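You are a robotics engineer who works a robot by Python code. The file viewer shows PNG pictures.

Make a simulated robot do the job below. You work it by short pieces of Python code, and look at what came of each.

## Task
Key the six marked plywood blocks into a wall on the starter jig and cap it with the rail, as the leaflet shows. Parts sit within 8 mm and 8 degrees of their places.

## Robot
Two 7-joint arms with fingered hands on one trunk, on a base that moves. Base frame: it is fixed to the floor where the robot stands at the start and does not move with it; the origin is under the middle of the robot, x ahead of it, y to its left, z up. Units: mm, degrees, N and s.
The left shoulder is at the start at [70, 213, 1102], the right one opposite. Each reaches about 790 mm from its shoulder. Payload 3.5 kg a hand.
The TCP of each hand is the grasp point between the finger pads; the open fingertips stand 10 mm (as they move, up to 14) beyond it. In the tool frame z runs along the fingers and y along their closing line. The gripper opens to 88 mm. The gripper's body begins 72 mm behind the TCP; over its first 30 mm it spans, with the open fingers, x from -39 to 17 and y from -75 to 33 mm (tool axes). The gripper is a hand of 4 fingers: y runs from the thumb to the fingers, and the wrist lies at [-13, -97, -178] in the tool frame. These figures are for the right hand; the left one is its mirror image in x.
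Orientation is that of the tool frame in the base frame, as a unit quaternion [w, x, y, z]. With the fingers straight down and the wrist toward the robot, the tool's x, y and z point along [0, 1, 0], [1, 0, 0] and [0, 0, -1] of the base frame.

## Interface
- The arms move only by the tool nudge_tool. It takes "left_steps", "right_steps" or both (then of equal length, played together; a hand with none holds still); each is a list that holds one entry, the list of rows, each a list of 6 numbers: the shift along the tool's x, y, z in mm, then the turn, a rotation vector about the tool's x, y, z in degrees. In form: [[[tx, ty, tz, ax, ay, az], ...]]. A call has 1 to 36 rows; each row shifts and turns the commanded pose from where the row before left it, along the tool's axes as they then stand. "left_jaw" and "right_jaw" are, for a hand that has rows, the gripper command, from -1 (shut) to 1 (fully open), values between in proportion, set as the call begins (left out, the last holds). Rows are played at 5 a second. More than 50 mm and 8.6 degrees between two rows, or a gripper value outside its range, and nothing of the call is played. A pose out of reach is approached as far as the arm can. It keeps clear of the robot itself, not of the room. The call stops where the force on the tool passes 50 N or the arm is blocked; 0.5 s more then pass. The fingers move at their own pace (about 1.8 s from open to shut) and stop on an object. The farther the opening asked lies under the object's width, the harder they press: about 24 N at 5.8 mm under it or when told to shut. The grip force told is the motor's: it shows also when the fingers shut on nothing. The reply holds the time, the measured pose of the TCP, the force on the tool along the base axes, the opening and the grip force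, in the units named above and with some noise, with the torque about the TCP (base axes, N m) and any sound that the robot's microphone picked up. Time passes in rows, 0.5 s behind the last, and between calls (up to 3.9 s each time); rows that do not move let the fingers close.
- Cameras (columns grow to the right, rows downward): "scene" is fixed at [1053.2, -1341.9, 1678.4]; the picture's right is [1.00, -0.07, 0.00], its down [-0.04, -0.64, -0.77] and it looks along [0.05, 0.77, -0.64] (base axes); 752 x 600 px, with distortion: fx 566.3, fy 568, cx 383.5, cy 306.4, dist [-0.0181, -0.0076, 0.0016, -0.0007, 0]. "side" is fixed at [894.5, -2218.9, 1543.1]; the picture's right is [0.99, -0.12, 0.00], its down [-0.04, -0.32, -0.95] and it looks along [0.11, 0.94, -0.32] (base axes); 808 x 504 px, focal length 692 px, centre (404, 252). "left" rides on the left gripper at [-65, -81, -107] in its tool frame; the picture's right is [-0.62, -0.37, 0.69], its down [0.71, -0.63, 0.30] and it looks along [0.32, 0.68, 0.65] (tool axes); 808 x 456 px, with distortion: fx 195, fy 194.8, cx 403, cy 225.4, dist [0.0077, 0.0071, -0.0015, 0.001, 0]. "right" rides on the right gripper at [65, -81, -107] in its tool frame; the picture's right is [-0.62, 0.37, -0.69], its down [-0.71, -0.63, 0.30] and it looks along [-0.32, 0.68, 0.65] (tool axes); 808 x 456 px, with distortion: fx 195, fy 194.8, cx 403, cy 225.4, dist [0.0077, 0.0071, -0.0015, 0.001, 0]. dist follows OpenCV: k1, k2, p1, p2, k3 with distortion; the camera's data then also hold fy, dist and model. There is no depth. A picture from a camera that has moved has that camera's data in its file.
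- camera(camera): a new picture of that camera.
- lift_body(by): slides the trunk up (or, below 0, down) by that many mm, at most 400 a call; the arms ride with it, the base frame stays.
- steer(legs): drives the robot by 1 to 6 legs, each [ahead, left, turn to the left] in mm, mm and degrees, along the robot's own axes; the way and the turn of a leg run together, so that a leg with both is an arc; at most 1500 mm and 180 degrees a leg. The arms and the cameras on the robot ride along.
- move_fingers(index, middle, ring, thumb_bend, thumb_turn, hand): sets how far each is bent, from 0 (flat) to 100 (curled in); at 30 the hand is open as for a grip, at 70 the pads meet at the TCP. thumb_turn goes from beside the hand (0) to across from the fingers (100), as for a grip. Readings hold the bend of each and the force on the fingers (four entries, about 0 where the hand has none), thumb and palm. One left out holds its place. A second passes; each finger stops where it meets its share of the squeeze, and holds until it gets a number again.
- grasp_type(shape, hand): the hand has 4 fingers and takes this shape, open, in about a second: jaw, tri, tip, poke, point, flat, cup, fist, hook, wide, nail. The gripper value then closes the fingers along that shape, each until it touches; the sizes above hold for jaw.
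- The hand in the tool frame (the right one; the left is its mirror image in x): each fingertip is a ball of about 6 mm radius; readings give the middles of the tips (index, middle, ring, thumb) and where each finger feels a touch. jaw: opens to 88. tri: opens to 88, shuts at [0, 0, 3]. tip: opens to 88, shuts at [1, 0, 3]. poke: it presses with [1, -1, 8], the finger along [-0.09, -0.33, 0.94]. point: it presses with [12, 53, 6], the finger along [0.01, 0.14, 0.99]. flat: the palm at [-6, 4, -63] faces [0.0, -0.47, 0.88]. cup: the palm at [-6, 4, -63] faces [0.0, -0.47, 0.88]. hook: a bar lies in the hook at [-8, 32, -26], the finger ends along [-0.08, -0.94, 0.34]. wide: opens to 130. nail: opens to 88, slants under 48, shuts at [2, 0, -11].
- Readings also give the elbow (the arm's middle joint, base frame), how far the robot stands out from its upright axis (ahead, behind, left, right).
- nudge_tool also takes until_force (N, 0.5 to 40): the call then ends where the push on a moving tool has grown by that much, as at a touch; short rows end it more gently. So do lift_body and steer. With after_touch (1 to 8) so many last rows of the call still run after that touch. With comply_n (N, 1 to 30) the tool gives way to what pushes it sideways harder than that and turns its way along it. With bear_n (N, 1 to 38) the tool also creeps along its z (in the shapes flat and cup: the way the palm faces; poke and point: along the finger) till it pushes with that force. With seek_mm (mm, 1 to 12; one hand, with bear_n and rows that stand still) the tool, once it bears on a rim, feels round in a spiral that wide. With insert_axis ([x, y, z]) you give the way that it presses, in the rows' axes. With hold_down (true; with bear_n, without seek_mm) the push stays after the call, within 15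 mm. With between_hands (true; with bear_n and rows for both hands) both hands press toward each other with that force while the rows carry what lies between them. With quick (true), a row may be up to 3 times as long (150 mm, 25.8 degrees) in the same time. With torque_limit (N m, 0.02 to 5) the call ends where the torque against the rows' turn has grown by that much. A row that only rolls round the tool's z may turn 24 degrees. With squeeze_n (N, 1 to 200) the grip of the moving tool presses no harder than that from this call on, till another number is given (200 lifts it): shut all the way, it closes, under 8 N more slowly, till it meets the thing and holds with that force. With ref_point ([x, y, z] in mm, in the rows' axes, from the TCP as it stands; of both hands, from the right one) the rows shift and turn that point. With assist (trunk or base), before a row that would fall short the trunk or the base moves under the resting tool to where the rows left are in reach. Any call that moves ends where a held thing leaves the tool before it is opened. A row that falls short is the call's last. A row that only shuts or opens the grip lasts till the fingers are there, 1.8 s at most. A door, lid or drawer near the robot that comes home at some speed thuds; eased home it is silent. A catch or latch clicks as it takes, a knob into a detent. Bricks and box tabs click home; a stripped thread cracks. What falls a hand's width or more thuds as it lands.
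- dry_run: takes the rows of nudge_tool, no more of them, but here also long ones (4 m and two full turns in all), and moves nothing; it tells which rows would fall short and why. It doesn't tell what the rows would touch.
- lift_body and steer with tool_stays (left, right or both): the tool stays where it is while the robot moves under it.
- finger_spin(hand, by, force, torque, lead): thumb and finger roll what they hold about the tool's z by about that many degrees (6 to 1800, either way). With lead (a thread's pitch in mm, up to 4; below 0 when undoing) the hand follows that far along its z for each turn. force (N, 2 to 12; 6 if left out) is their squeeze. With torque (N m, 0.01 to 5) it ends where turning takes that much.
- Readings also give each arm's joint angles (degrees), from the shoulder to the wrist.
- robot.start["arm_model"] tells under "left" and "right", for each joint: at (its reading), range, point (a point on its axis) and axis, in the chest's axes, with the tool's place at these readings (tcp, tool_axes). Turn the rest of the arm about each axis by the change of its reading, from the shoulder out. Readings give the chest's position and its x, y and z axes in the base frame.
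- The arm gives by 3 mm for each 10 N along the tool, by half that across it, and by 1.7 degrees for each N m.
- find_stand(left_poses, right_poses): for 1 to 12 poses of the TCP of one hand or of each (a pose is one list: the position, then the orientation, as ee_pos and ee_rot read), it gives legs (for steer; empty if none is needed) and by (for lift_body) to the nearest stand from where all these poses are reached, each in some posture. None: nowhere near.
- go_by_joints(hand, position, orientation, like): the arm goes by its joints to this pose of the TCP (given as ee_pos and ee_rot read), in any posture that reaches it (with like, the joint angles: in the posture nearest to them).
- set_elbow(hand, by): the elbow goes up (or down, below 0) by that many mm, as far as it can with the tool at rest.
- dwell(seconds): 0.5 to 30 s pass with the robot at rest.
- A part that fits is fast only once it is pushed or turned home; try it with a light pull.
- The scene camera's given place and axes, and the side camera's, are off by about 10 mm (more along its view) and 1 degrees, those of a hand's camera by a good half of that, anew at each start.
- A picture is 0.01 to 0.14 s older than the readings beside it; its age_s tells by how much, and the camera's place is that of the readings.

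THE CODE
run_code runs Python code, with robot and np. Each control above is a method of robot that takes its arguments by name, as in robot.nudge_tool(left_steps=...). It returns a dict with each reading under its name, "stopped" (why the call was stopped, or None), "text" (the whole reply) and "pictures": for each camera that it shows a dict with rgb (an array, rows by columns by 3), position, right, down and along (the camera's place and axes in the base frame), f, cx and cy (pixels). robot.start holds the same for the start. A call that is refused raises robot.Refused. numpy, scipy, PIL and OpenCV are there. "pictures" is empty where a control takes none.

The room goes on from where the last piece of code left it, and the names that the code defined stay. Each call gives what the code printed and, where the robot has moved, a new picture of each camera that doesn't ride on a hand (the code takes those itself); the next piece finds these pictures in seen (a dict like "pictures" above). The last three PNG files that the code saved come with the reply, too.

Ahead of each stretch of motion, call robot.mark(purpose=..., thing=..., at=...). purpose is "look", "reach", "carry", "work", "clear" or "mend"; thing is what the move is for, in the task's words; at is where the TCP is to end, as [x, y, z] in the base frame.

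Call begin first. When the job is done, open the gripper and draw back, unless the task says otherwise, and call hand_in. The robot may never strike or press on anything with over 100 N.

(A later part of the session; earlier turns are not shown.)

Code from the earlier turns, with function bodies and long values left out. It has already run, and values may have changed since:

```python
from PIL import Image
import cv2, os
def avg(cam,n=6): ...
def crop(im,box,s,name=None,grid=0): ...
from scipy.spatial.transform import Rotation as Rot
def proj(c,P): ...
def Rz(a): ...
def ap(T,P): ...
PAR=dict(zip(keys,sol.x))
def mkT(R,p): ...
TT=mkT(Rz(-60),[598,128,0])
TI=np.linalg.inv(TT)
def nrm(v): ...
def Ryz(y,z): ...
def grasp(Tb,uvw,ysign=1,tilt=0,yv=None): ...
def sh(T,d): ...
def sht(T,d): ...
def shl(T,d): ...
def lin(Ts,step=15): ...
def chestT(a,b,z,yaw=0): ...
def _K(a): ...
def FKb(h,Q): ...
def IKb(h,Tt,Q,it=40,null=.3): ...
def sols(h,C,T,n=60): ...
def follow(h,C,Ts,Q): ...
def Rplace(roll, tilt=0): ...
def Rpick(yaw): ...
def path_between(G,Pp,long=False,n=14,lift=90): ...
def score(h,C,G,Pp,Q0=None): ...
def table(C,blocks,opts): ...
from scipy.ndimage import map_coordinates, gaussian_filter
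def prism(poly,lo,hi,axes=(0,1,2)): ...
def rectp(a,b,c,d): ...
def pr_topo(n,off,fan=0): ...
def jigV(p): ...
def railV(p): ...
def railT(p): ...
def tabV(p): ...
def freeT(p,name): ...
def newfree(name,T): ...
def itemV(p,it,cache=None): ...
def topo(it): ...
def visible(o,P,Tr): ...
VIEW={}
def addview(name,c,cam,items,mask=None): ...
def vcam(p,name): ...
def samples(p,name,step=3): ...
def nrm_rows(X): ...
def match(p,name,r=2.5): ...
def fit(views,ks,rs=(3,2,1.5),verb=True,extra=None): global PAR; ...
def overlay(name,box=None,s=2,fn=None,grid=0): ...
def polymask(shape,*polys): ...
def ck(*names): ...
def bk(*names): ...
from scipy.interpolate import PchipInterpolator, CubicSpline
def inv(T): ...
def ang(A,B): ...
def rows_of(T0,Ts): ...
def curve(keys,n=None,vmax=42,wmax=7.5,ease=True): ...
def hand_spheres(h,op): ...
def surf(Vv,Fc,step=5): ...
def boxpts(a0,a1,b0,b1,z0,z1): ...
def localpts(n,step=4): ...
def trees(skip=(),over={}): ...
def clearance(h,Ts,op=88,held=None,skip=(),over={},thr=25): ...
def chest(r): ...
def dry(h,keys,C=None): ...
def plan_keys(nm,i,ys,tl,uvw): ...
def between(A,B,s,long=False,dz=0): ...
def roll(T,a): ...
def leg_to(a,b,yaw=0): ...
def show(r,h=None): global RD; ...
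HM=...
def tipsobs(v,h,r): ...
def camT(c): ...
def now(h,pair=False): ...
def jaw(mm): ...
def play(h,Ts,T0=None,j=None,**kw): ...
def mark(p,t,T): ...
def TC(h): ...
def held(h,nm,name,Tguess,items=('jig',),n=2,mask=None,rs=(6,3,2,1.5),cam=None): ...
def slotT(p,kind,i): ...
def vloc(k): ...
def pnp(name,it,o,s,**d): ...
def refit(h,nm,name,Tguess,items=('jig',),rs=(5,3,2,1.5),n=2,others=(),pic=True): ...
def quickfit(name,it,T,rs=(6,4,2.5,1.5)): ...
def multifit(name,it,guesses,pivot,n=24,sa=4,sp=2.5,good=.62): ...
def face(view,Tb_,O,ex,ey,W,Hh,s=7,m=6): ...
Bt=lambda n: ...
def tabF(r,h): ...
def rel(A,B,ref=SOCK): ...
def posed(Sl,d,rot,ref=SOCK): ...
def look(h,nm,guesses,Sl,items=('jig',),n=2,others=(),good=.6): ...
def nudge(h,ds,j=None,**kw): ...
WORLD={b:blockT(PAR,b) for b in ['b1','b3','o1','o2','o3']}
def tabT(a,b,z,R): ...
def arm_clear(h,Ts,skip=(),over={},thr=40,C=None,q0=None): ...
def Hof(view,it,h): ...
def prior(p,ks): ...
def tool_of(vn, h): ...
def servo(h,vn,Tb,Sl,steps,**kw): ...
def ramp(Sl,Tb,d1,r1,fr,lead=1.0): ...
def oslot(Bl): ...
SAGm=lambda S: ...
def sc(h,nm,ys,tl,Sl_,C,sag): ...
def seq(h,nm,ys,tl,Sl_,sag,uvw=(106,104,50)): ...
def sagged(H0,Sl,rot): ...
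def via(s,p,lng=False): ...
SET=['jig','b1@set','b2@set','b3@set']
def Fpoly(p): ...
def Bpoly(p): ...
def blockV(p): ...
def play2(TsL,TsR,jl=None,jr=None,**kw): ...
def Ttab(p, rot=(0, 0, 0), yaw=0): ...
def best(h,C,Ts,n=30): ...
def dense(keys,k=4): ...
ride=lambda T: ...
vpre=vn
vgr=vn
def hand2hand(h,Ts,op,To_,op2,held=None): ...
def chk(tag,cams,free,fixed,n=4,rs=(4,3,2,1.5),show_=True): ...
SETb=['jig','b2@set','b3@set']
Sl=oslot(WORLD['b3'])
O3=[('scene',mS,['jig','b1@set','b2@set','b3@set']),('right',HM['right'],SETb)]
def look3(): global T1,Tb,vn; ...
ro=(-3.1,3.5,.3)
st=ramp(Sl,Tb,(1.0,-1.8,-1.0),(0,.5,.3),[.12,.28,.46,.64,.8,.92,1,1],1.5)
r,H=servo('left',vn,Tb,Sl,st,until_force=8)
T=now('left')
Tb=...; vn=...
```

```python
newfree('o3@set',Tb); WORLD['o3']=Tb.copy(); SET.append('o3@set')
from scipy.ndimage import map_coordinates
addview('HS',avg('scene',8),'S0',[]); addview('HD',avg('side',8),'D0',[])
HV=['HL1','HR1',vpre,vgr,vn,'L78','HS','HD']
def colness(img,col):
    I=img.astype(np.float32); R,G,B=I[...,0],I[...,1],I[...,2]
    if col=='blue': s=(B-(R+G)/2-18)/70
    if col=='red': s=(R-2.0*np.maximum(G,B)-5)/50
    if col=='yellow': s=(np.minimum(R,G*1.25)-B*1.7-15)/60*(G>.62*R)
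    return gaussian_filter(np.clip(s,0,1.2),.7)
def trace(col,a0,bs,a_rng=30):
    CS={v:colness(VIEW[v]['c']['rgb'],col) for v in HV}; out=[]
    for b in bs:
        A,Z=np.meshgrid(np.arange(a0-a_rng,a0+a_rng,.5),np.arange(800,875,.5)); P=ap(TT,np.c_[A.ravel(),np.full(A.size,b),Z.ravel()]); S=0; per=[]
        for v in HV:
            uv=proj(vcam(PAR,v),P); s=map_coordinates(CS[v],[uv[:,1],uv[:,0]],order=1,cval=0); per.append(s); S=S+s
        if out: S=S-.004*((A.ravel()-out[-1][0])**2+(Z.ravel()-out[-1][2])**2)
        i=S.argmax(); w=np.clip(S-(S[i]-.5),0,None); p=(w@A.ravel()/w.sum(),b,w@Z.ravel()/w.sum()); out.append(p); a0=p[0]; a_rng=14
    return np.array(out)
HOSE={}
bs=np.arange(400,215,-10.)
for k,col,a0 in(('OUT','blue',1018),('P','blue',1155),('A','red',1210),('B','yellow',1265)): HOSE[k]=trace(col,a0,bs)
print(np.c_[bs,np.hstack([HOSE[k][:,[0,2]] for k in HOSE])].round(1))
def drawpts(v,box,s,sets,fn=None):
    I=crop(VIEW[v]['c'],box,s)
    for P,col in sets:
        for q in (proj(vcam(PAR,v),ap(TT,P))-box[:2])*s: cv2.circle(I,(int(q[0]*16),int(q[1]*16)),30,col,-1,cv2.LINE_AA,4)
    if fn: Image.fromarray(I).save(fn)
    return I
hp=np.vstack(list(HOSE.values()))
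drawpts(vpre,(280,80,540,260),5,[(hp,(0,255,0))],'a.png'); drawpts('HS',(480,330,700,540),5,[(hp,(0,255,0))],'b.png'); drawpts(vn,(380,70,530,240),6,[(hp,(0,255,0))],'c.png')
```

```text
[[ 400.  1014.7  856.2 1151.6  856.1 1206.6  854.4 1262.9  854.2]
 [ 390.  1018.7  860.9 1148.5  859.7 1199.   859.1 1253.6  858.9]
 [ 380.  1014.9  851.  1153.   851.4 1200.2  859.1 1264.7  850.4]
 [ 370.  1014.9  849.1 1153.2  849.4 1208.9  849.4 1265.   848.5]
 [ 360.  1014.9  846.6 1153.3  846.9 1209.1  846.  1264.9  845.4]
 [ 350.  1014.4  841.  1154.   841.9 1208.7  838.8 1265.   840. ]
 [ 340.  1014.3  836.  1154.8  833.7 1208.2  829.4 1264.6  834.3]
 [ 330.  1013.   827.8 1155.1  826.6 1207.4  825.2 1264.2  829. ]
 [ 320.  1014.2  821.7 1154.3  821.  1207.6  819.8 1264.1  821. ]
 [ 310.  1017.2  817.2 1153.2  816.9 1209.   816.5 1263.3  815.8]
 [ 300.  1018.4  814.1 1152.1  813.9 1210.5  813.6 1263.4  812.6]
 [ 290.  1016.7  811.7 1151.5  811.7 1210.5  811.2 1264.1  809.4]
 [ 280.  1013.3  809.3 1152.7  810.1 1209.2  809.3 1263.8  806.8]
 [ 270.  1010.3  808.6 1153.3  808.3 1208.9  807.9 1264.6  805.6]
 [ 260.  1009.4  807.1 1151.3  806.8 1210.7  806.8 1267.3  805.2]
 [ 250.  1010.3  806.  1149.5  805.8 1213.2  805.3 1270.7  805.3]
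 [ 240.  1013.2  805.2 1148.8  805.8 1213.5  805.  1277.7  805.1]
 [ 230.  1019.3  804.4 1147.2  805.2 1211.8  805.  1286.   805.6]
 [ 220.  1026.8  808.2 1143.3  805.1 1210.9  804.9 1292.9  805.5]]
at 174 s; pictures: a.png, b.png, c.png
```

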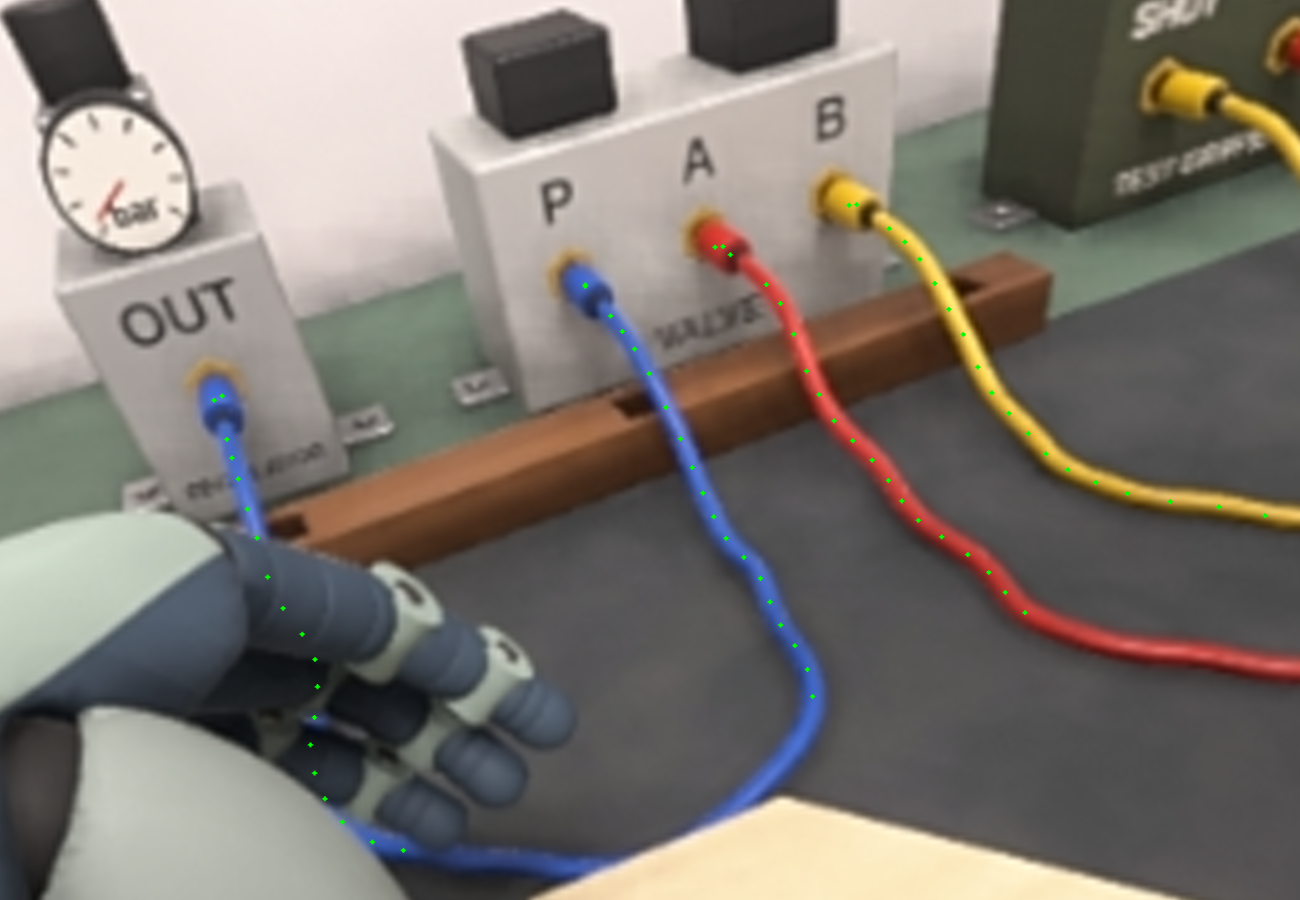

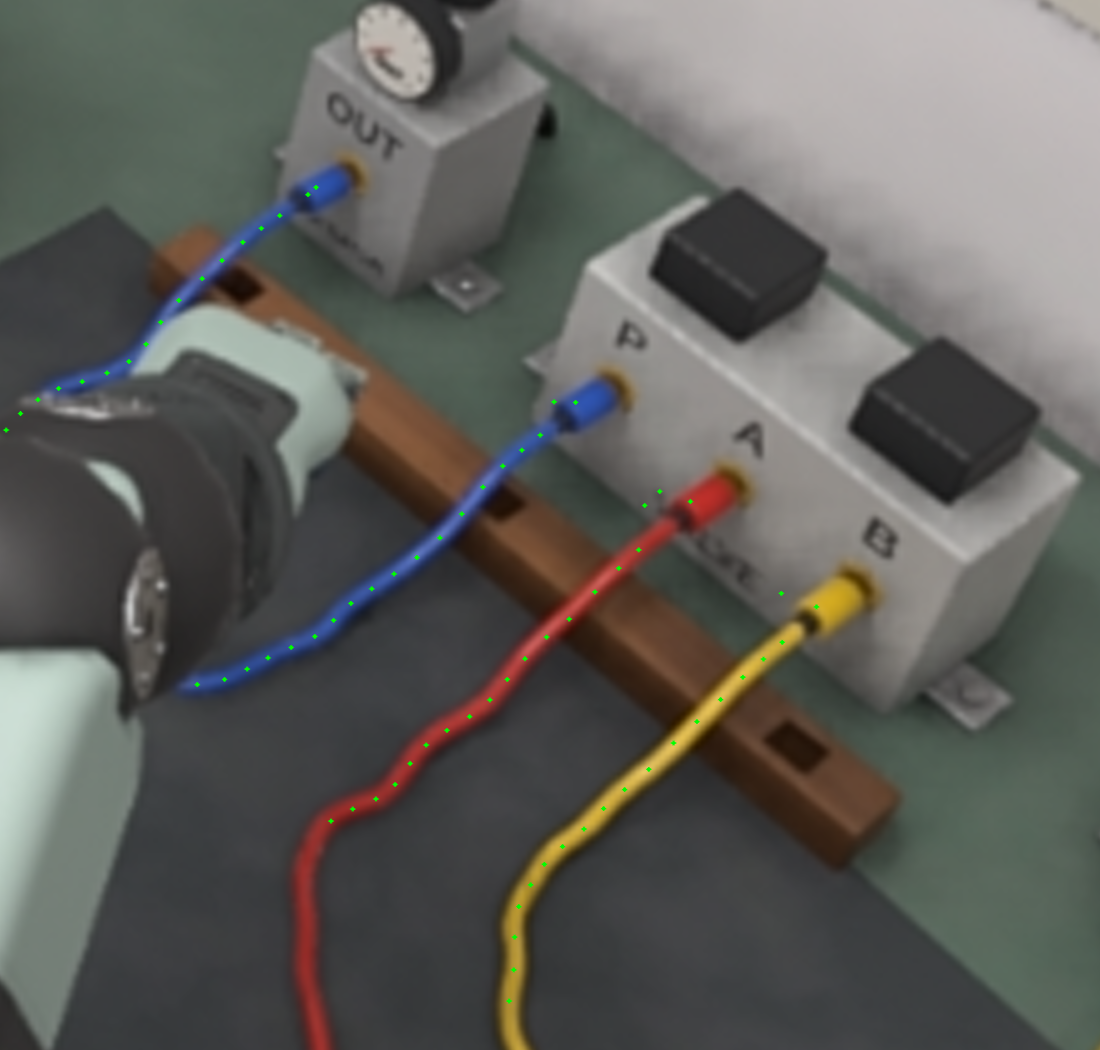

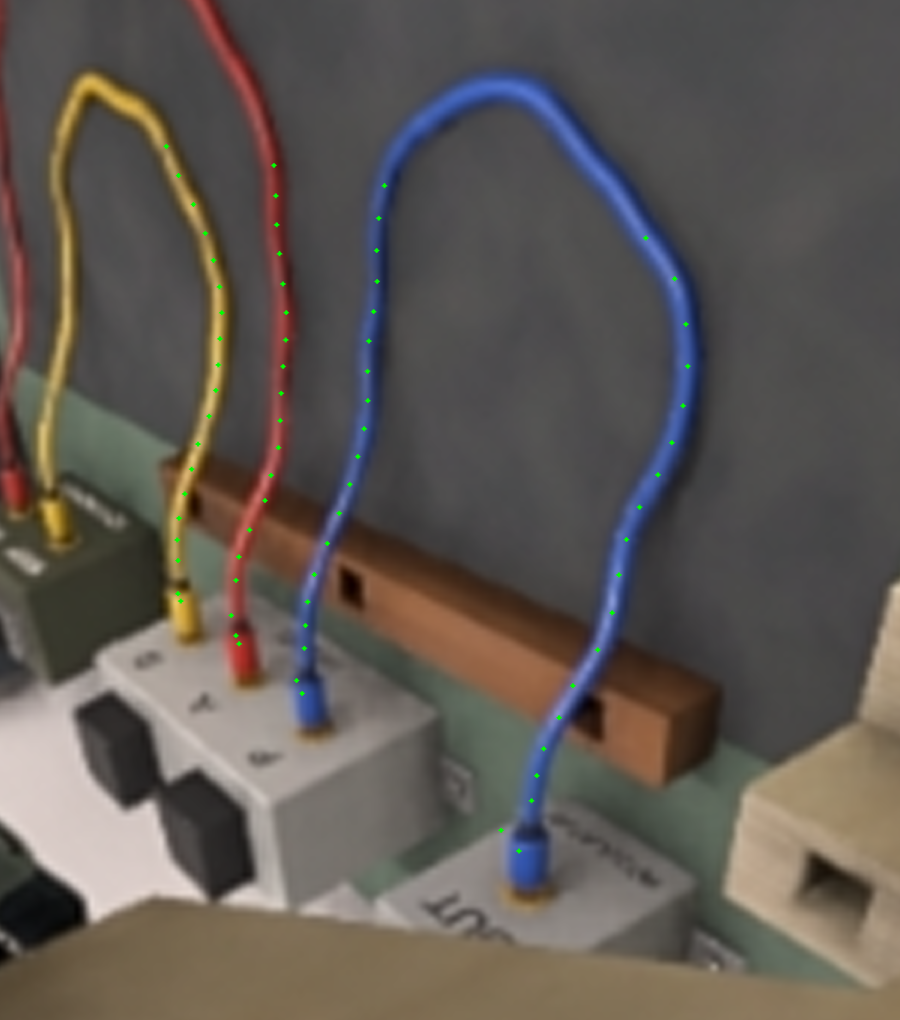

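```python
for k in HOSE:
    h=HOSE[k]; a0=h[3,0]; h[:3,0]=a0; h[:3,2]=[852,852,851]
def hosemask(v):
    img=VIEW[v]['c']['rgb']; m=np.zeros(img.shape[:2],np.uint8); c=vcam(PAR,v)
    for h in HOSE.values(): cv2.polylines(m,[np.int32(proj(c,ap(TT,h))*16)],False,1,7,cv2.LINE_8,4)
    return m
RV=[]
mS2=polymask((600,752),[(440,420),(500,395),(525,388),(555,400),(552,425),(520,480),(480,600),(380,600)])
for v,base in(('HL1',HM['left']),('HR1',HM['right']),(vpre,HM['left']),(vgr,HM['left']),(vn,HM['left']),('HS',mS2),('HD',None)):
    m=hosemask(v); VIEW[v]['mask']=m if base is None else (m|base); RV.append(v)
    VIEW[v]['items']=[i for i in VIEW[v]['items'] if not i.startswith('rail')]+['rail']
print([(v,VIEW[v]['items']) for v in RV])
kk=['rx','ry','ra','rL','rW','rH']
fit(RV,kk,rs=(2.5,2,1.5,1.5))
WORLD['rail']=railT(PAR); print(ap(TI,ap(WORLD['rail'],railV(PAR))).round(1))
overlay(vpre,(300,110,510,210),6,'a.png'); overlay('HS',(500,360,680,520),6,'b.png'); overlay(vn,(395,135,515,215),9,'c.png')
```

```text
[('HL1', ['jig', 'b3@set', 'o2@set', 'o3@h', 'rail']), ('HR1', ['jig', 'b2@set', 'b3@set', 'o3@h', 'rail']), ('L76', ['o3@L76', 'jig', 'rail']), ('L77', ['o3@L77', 'jig', 'rail']), ('L91', ['o3@L91', 'jig', 'b2@set', 'b3@set', 'rail']), ('HS', ['rail']), ('HD', ['rail'])]
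n 2320 rms 0.47 rx=1388.1±0.7, ry=-553.8±0.7, ra=-57.9±0.2, rL=337.6±1.0, rW=29.4±0.8, rH=23.0±0.4
[[ 985.5  343.3  802. ]
 [1322.9  355.8  802. ]
 [1321.8  385.2  802. ]
 [ 984.4  372.7  802. ]
 [ 985.5  343.3  824.9]
 [1322.9  355.8  824.9]
 [1321.8  385.2  824.9]
 [ 984.4  372.7  824.9]]
at 174 s; pictures: a.png, b.png, c.png
```

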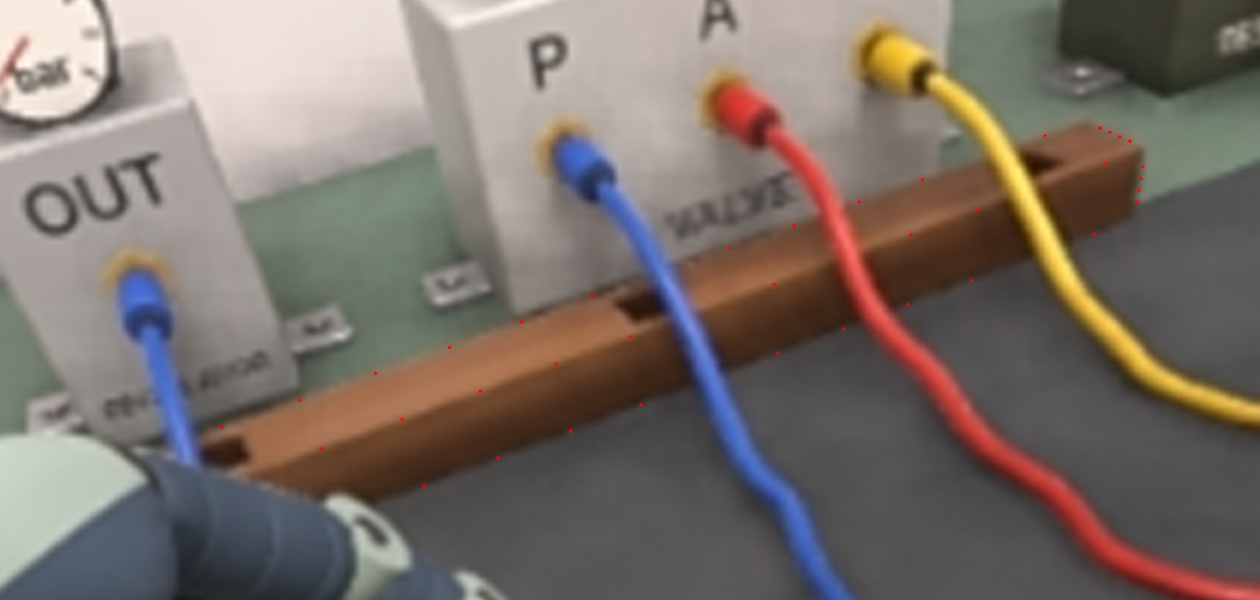

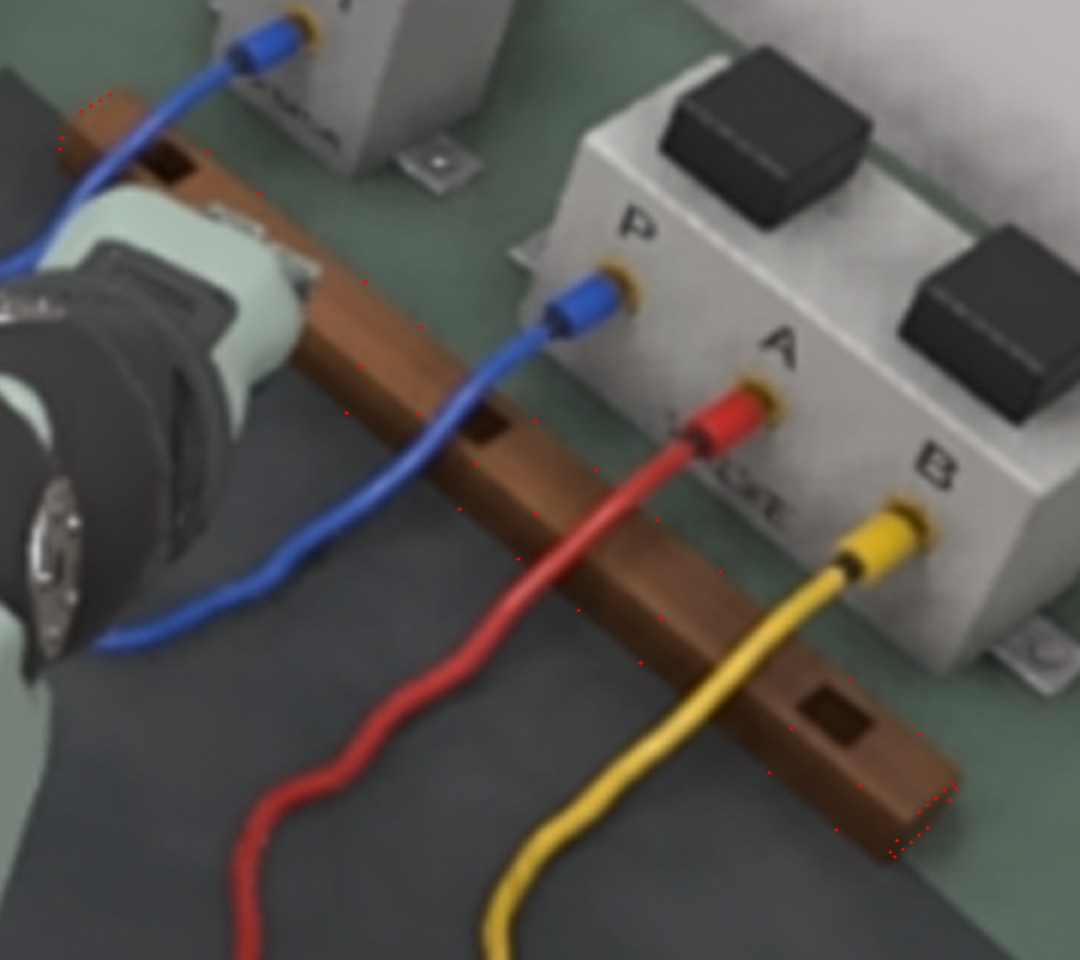

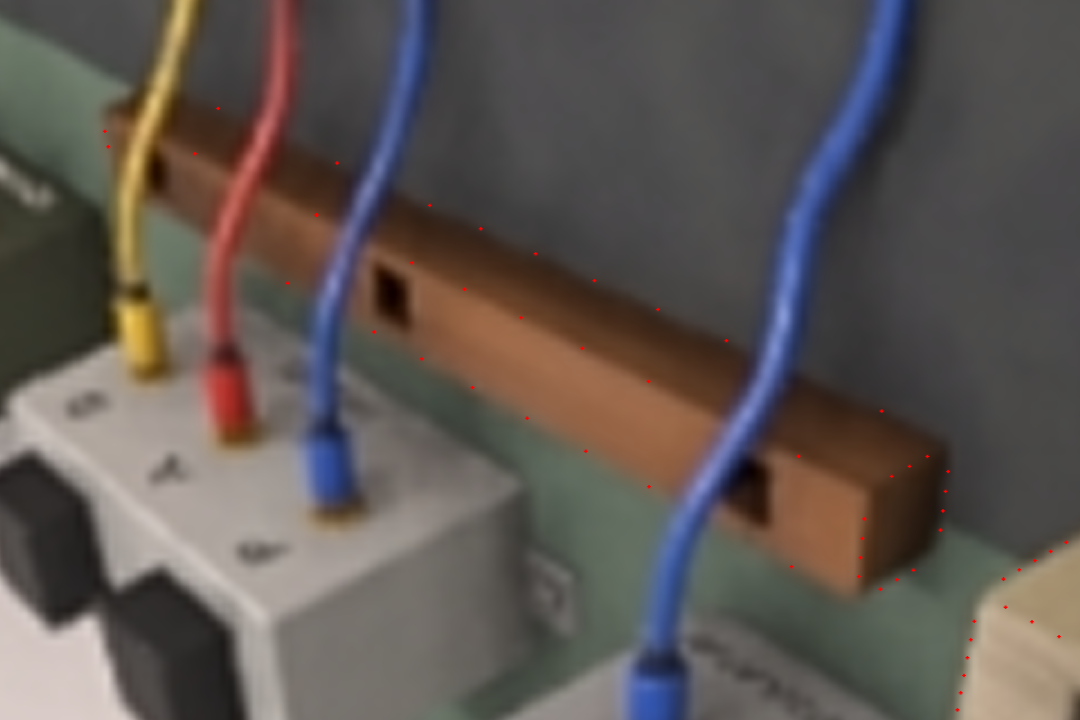

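```python
def rect(v,T,x0,x1,y0,y1,z,s=4):
    X,Y=np.meshgrid(np.arange(x0,x1,1/s),np.arange(y1,y0,-1/s)); uv=proj(vcam(PAR,v),ap(T,np.c_[X.ravel(),Y.ravel(),np.full(X.size,z)]))
    I=cv2.remap(VIEW[v]['c']['rgb'].astype(np.float32),uv[:,0].reshape(X.shape).astype(np.float32),uv[:,1].reshape(X.shape).astype(np.float32),cv2.INTER_CUBIC); return np.clip(I,0,255)
rows=[rect(v,WORLD['rail'],-10,350,-8,38,PAR['rH']) for v in('HS','HR1',vn,'L78','HL1',vpre)]
I=np.vstack([np.clip(r_*1.5,0,255) for r_ in rows]).astype(np.uint8)
for x in range(0,350,10): cv2.line(I,((x+10)*4,0),((x+10)*4,8 if x%50 else 20),(255,255,0),1)
Image.fromarray(I).save('a.png')
Image.fromarray(crop(VIEW['R67']['c'],(350,0,630,190),5)).save('b.png')
```

```text
at 174 s; pictures: a.png, b.png
```

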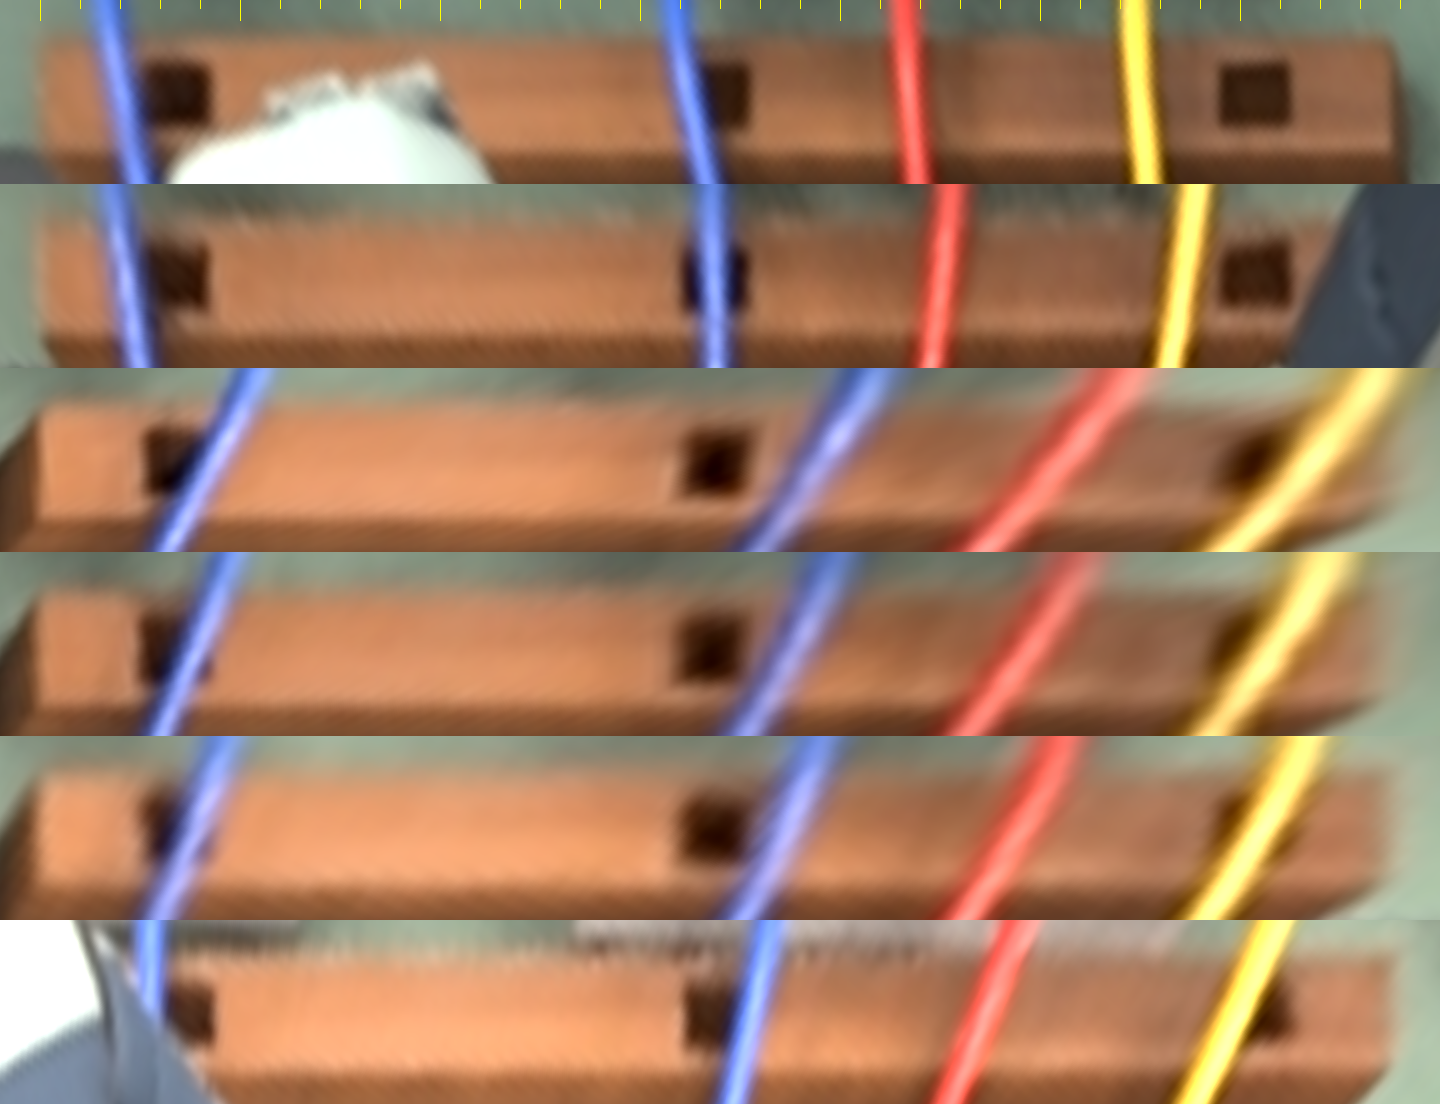

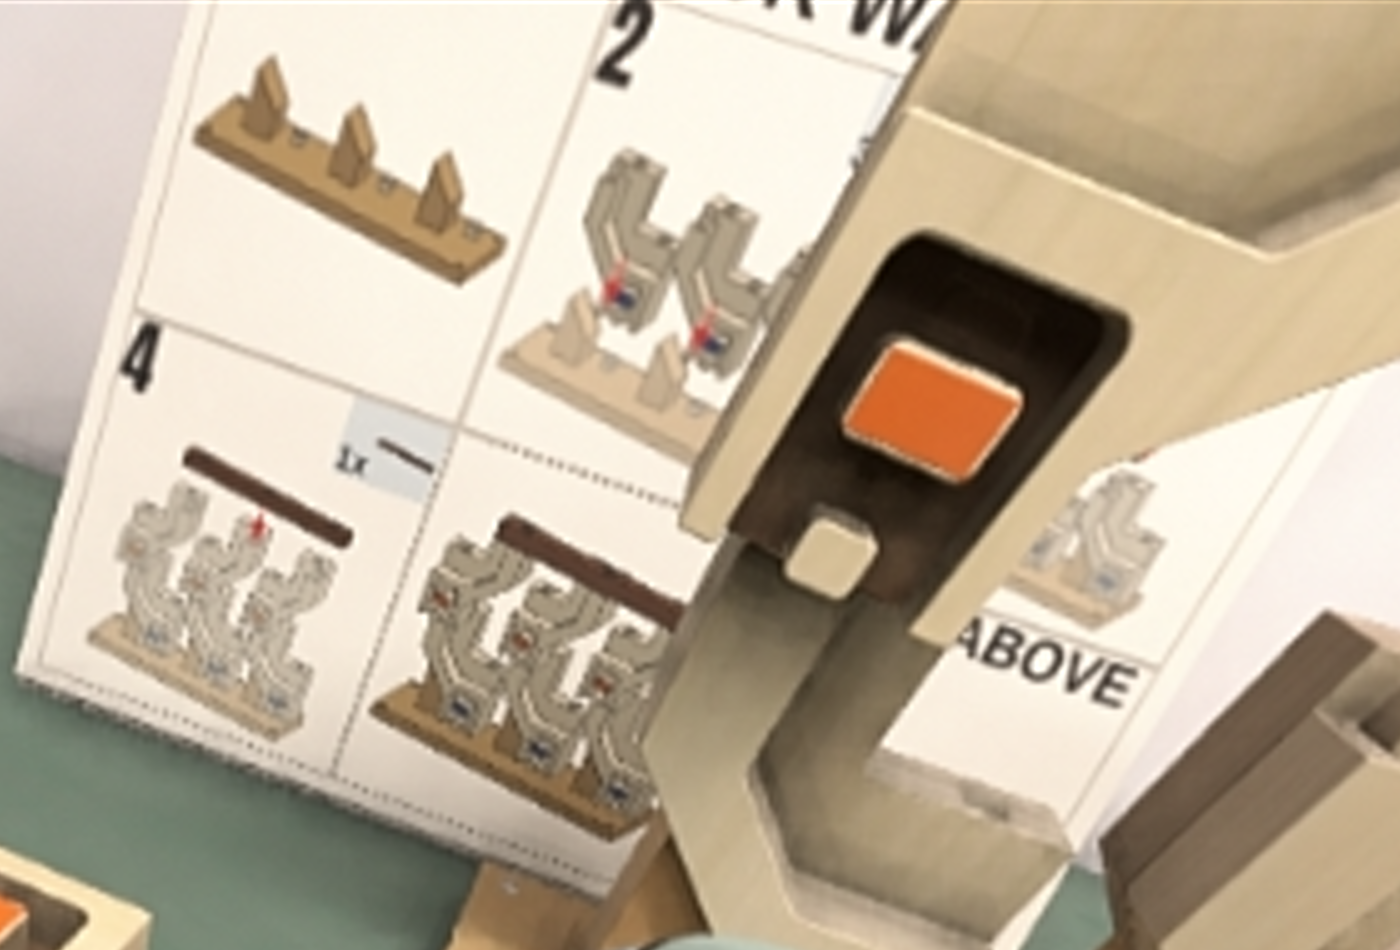

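```python
def topview(v,z,a0=660,a1=1400,b0=150,b1=620,s=2):
    I=rect(v,TT,a0,a1,b0,b1,z,s).astype(np.uint8).copy()
    for a in range(700,a1,50):
        for b in range(200,b1,50):
            cv2.drawMarker(I,((a-a0)*s,(b1-b)*s),(255,255,0),cv2.MARKER_CROSS,6,1)
            if a%100==0 and b%100==0: cv2.putText(I,f'{a},{b}',((a-a0)*s+3,(b1-b)*s-3),0,.4,(255,255,0),1)
    return I
Image.fromarray(topview('HS',802.5)).save('a.png'); Image.fromarray(topview('HR1',802.5)).save('b.png'); Image.fromarray(topview(vn,802.5)).save('c.png')
```

```text
at 174 s; pictures: a.png, b.png, c.png
```

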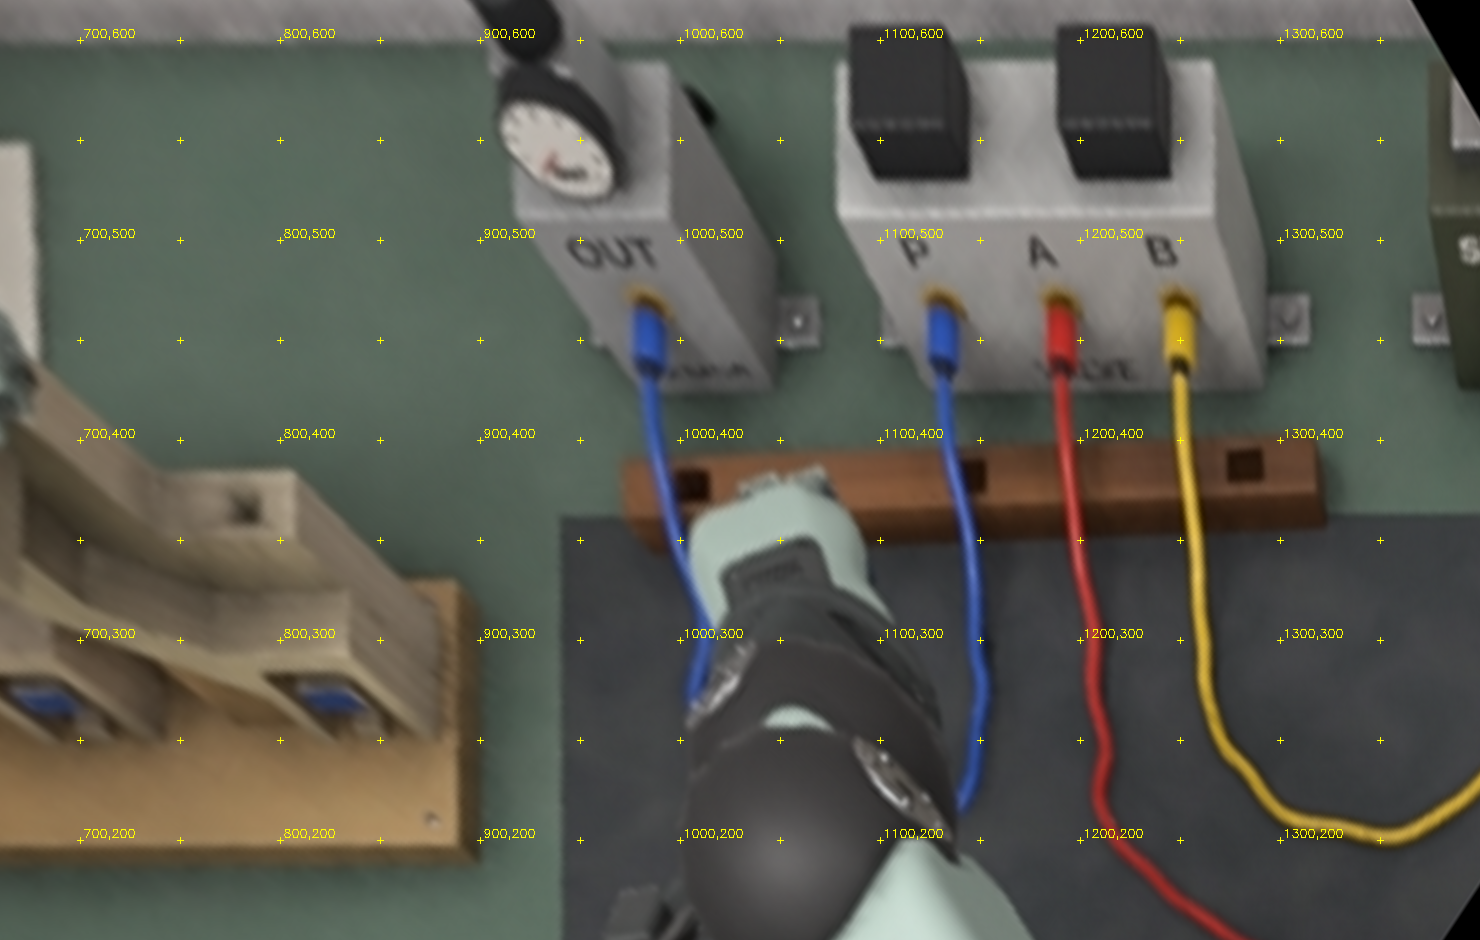

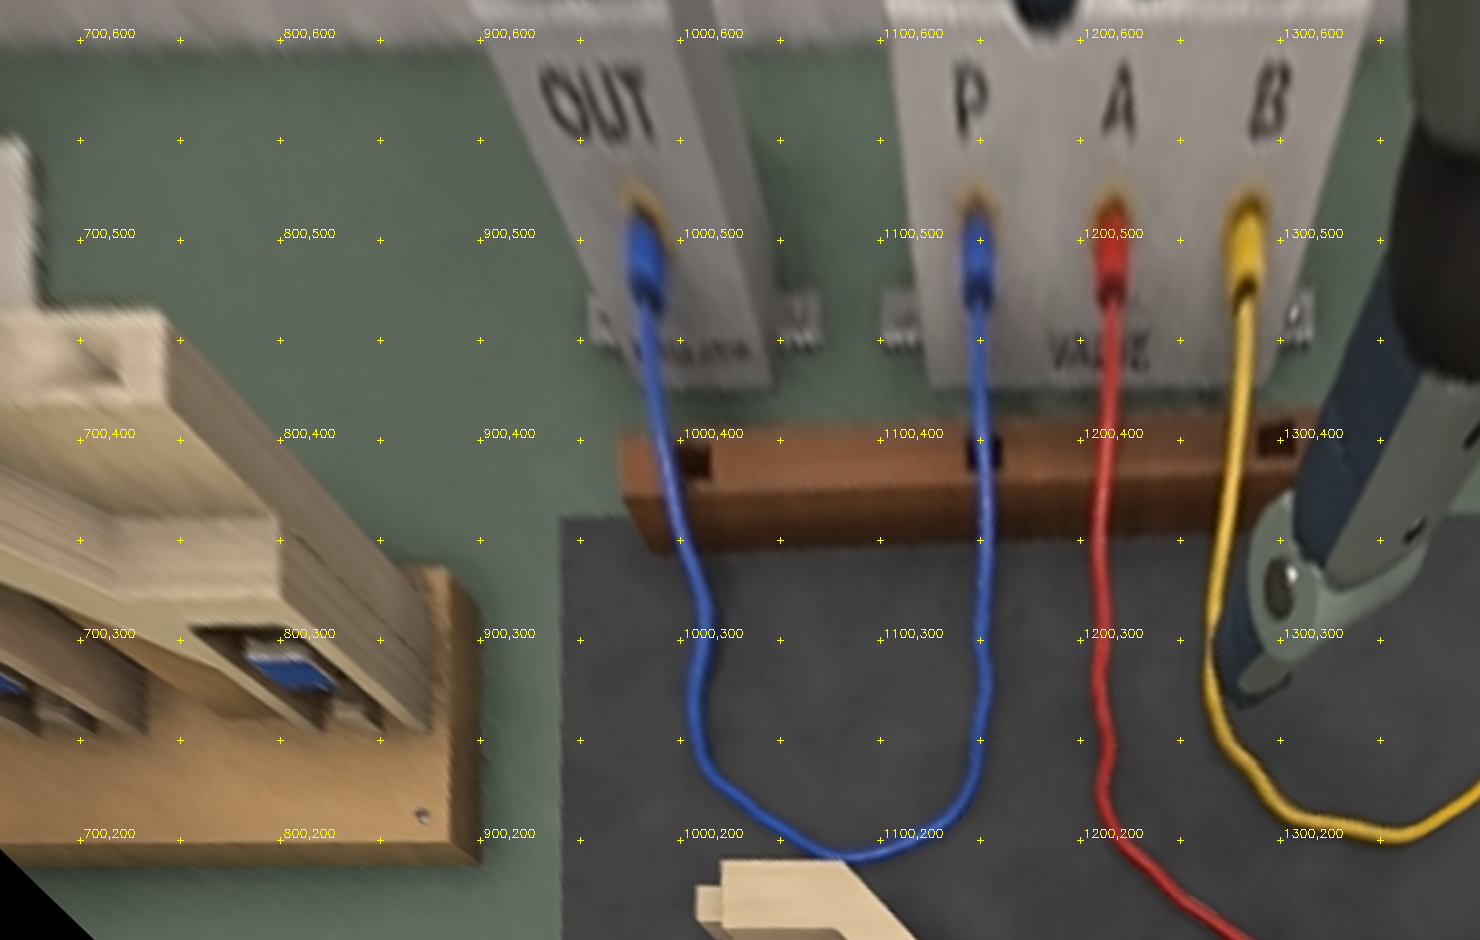

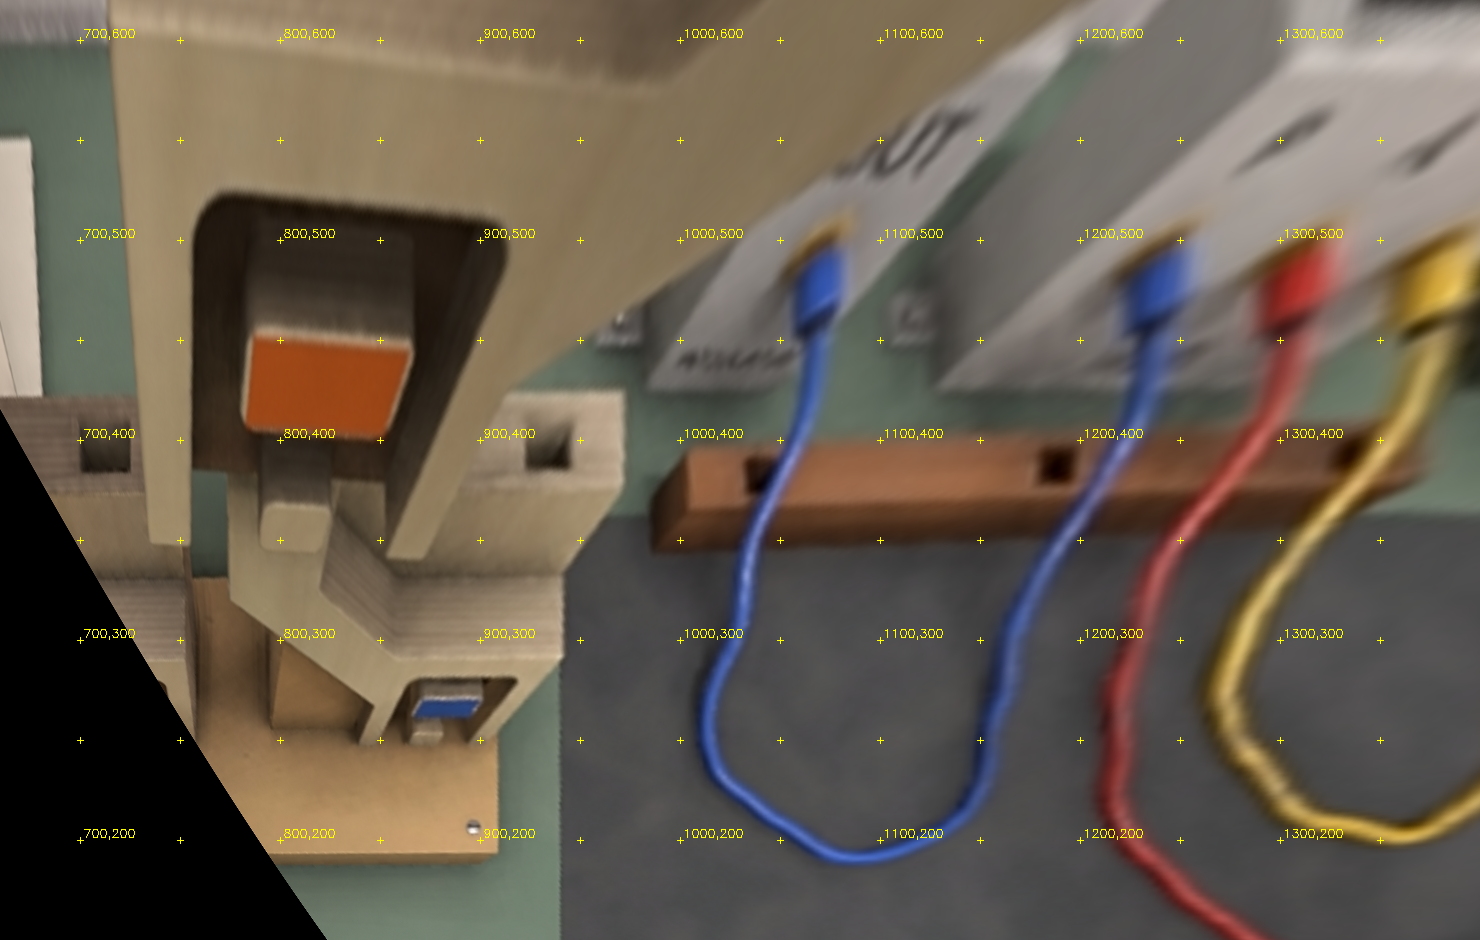

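```python
from scipy.optimize import minimize
PAR['rL'],PAR['rW'],PAR['rH']=338.,28.4,22.4
fit(RV,['rx','ry','ra'],rs=(1.5,1.5)); WORLD['rail']=railT(PAR)
RL,RW,RH=338.,28.4,22.4
def dens(h,r,step=2):
    s=np.r_[0,np.cumsum(np.linalg.norm(np.diff(h,axis=0),axis=1))]; t=np.arange(0,s[-1],step); return np.c_[PchipInterpolator(s,h)(t),np.full(len(t),r)]
loop=np.array([[1027,220,805.3],[1045,207,805.3],[1065,196,805.3],[1086,191,805.3],[1110,197,805.3],[1130,208,805.3],[1143,220,805.3]])
HOSE['OUT'][-1,2]=805.3
HP=[dens(h,3.3) for h in HOSE.values()]+[dens(loop,3.3)]+[dens(np.array([[h[3,0],425,852],[h[3,0],398,852]]),6.5) for h in HOSE.values()]
HP+=[dens(np.array([[1211,220,805.3],[1220,200,805.3],[1250,170,805.3],[1285,148,805.3],[1340,130,805.3]]),3.3),dens(np.array([[1293,220,805.3],[1310,210,805.3],[1357,202,805.3],[1400,228,805.3]]),3.3)]
HP=np.vstack(HP)
BOX=dict(reg=(981,1047,425,492,802,895),gauge=(988,1042,413,470,890,970),valve=(1124,1293,425,492,802,925),tab1=(957,1072,446,473,802,807),tab2=(1101,1316,446,473,802,807),
         jig=(482,902,186,315,802,819),blue=(500,894,236,298,819,969),org=(487,900,204,270,950,1104),leaf=(268,684,337,560,802,1070),wall=(0,1600,598,700,802,1400))
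def sdbox(P,b):
    c=np.array([b[0]+b[1],b[2]+b[3],b[4]+b[5]])/2; e=np.array([b[1]-b[0],b[3]-b[2],b[5]-b[4]])/2; q=np.abs(P-c)-e
    return np.linalg.norm(np.maximum(q,0),axis=1)+np.minimum(q.max(1),0)
def hs_fine(op):
    S=hand_spheres('right',op); out=[S]
    for ch in([0,1,2,3],[4,5,6,7,8],[9,10,11,12,13],[14,15,16,17,18]):
        for i,j in zip(ch[:-1],ch[1:]): out.append(np.linspace(S[i],S[j],4)[1:-1])
    return np.vstack(out)
RP=np.array([[x,y,z] for x in np.linspace(0,RL,60) for y in(0,RW) for z in(0,RH)])
def clr(Rt,Ht,op,detail=False):
    """Rt rail pose, Ht tool pose, both in table frame"""
    d={}
    if Ht is not None:
        S=hs_fine(op); C=ap(Ht,S[:,:3]); D=np.linalg.norm(C[:,None]-HP[None,:,:3],axis=2)-S[:,3:]-HP[None,:,3]
        left=HP[:,0]<1085; d['hand-OUT']=D[:,left].min(); d['hand-P']=D[:,~left].min(); d['hand-table']=(C[:,2]-S[:,3]).min()-802
        for k,b in BOX.items(): d['hand-'+k]=(sdbox(C,b)-S[:,3]).min()
    if Rt is not None:
        D=sdbox(ap(inv(Rt),HP[:,:3]),(0,RL,0,RW,0,RH))-HP[:,3]; left=HP[:,0]<1085; d['rail-OUT']=D[left].min(); d['rail-P']=D[~left].min(); Q=ap(Rt,RP); d['rail-table']=Q[:,2].min()-802
        for k,b in BOX.items(): d['rail-'+k]=sdbox(Q,b).min()
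    return d
def railpose(p,yaw,pitch=0,roll_=0,x=224):
    """p: point on the rail's axis at x"""
    R=Rz(yaw)@Rot.from_euler('y',-pitch,degrees=True).as_matrix()@Rot.from_euler('x',roll_,degrees=True).as_matrix(); return mkT(R,np.array(p,float)-R@[x,RW/2,RH/2])
def gripH(x,lean,tilt,dz=2):
    """tool in rail frame"""
    R0=np.array([[-1,0,0],[0,1,0],[0,0,-1.]]); R=Rot.from_euler('y',lean,degrees=True).as_matrix()@Rot.from_euler('x',tilt,degrees=True).as_matrix()@R0
    return mkT(R,[x,RW/2,RH/2+dz])
for x,lean,tilt in((224,10,10),(224,15,10),(224,15,0),(224,15,20),(228,15,10)):
    Gr=gripH(x,lean,tilt,4); out=[]
    for yaw in(0,-6,-12,-18,-24,-30,-35):
        def f(p):
            Rt=railpose(p[:3],yaw,p[3],0,x); d=clr(Rt,Rt@Gr,27); d['rail-table']=d['rail-table']*4+8; d['hand-table']+=3; v=np.array(list(d.values())); return np.log(np.exp(-np.clip(v,-50,60)).sum())
        p0=[1032-yaw*.25,362+yaw*.25,813.5-yaw*.25,-yaw*.07]
        so=minimize(f,p0,method='Nelder-Mead',options=dict(maxfev=160,xatol=.1,fatol=.02,initial_simplex=np.array(p0)+np.vstack([np.zeros(4),np.diag([3,5,2,.5])])))
        Rt=railpose(so.x[:3],yaw,so.x[3],0,x); d=clr(Rt,Rt@Gr,27); d.pop('rail-table'); out.append((yaw,so.x.round(1).tolist(),{k:round(v,1) for k,v in d.items() if v<5}))
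    print(x,lean,tilt); [print('  ',o_) for o_ in out]
```

```text
n 2311 rms 0.47 rx=1388.7±0.6, ry=-553.3±0.6, ra=-57.9±0.2
224 10 10
   (0, [1071.8, 384.4, 819.8, -1.1], {})
   (-6, [1038.8, 379.1, 819.6, -2.6], {})
   (-12, [1038.3, 382.4, 821.8, -4.0], {})
   (-18, [1035.3, 356.5, 818.8, 1.4], {'hand-OUT': np.float64(3.7), 'rail-P': np.float64(3.8)})
   (-24, [1037.6, 357.1, 817.5, -1.9], {'hand-OUT': np.float64(3.8), 'rail-P': np.float64(3.6)})
   (-30, [1040.4, 354.1, 822.3, 1.8], {'hand-OUT': np.float64(3.6), 'rail-OUT': np.float64(5.0), 'rail-P': np.float64(3.4)})
   (-35, [1047.6, 354.5, 827.1, 3.5], {})
224 15 10
   (0, [1067.0, 384.6, 820.1, -0.2], {})
   (-6, [1038.1, 379.3, 819.6, -2.5], {})
   (-12, [1039.3, 382.7, 816.6, -1.3], {})
   (-18, [1035.2, 360.6, 818.1, 1.3], {'hand-OUT': np.float64(4.0), 'rail-P': np.float64(3.9)})
   (-24, [1037.5, 357.2, 816.9, -0.1], {'hand-OUT': np.float64(3.9), 'rail-P': np.float64(4.0)})
   (-30, [1040.7, 357.7, 820.2, 1.8], {'hand-OUT': np.float64(3.7), 'rail-P': np.float64(3.6)})
   (-35, [1045.2, 355.2, 826.2, 3.3], {})
224 15 0
   (0, [1068.5, 384.2, 820.6, 0.0], {})
   (-6, [1034.7, 374.4, 819.3, -2.5], {})
   (-12, [1035.5, 376.1, 820.6, -3.3], {})
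   (-18, [1038.4, 379.9, 818.4, -2.3], {})
   (-24, [1036.3, 352.7, 817.3, 0.6], {'hand-OUT': np.float64(4.8), 'rail-P': np.float64(4.8)})
   (-30, [1038.8, 353.4, 818.4, -2.4], {})
   (-35, [1041.9, 353.0, 822.6, 2.4], {})
224 15 20
   (0, [1044.0, 383.0, 821.7, -0.5], {})
   (-6, [1053.6, 385.4, 821.3, -1.8], {})
   (-12, [1041.2, 386.6, 821.1, -3.5], {})
   (-18, [1036.7, 365.1, 817.9, 1.3], {'hand-OUT': np.float64(3.1), 'rail-P': np.float64(3.4)})
   (-24, [1038.4, 357.7, 822.7, -0.9], {'hand-OUT': np.float64(3.1), 'rail-OUT': np.float64(4.0), 'rail-P': np.float64(3.1)})
   (-30, [1041.1, 356.2, 823.1, -2.8], {'hand-OUT': np.float64(3.1), 'rail-OUT': np.float64(4.0), 'rail-P': np.float64(3.2)})
   (-35, [1047.6, 354.5, 827.2, 3.6], {})
228 15 10
   (0, [1067.2, 384.6, 820.2, -0.2], {})
   (-6, [1038.6, 378.5, 819.5, -2.4], {})
   (-12, [1039.3, 381.3, 820.1, -3.0], {})
   (-18, [1041.8, 380.4, 815.8, -0.4], {})
   (-24, [1039.8, 358.9, 819.1, 1.2], {})
   (-30, [1042.6, 361.1, 821.5, -3.9], {})
   (-35, [1044.5, 352.9, 822.2, 2.2], {})
at 174 s; pictures: none, as the robot has not moved
```

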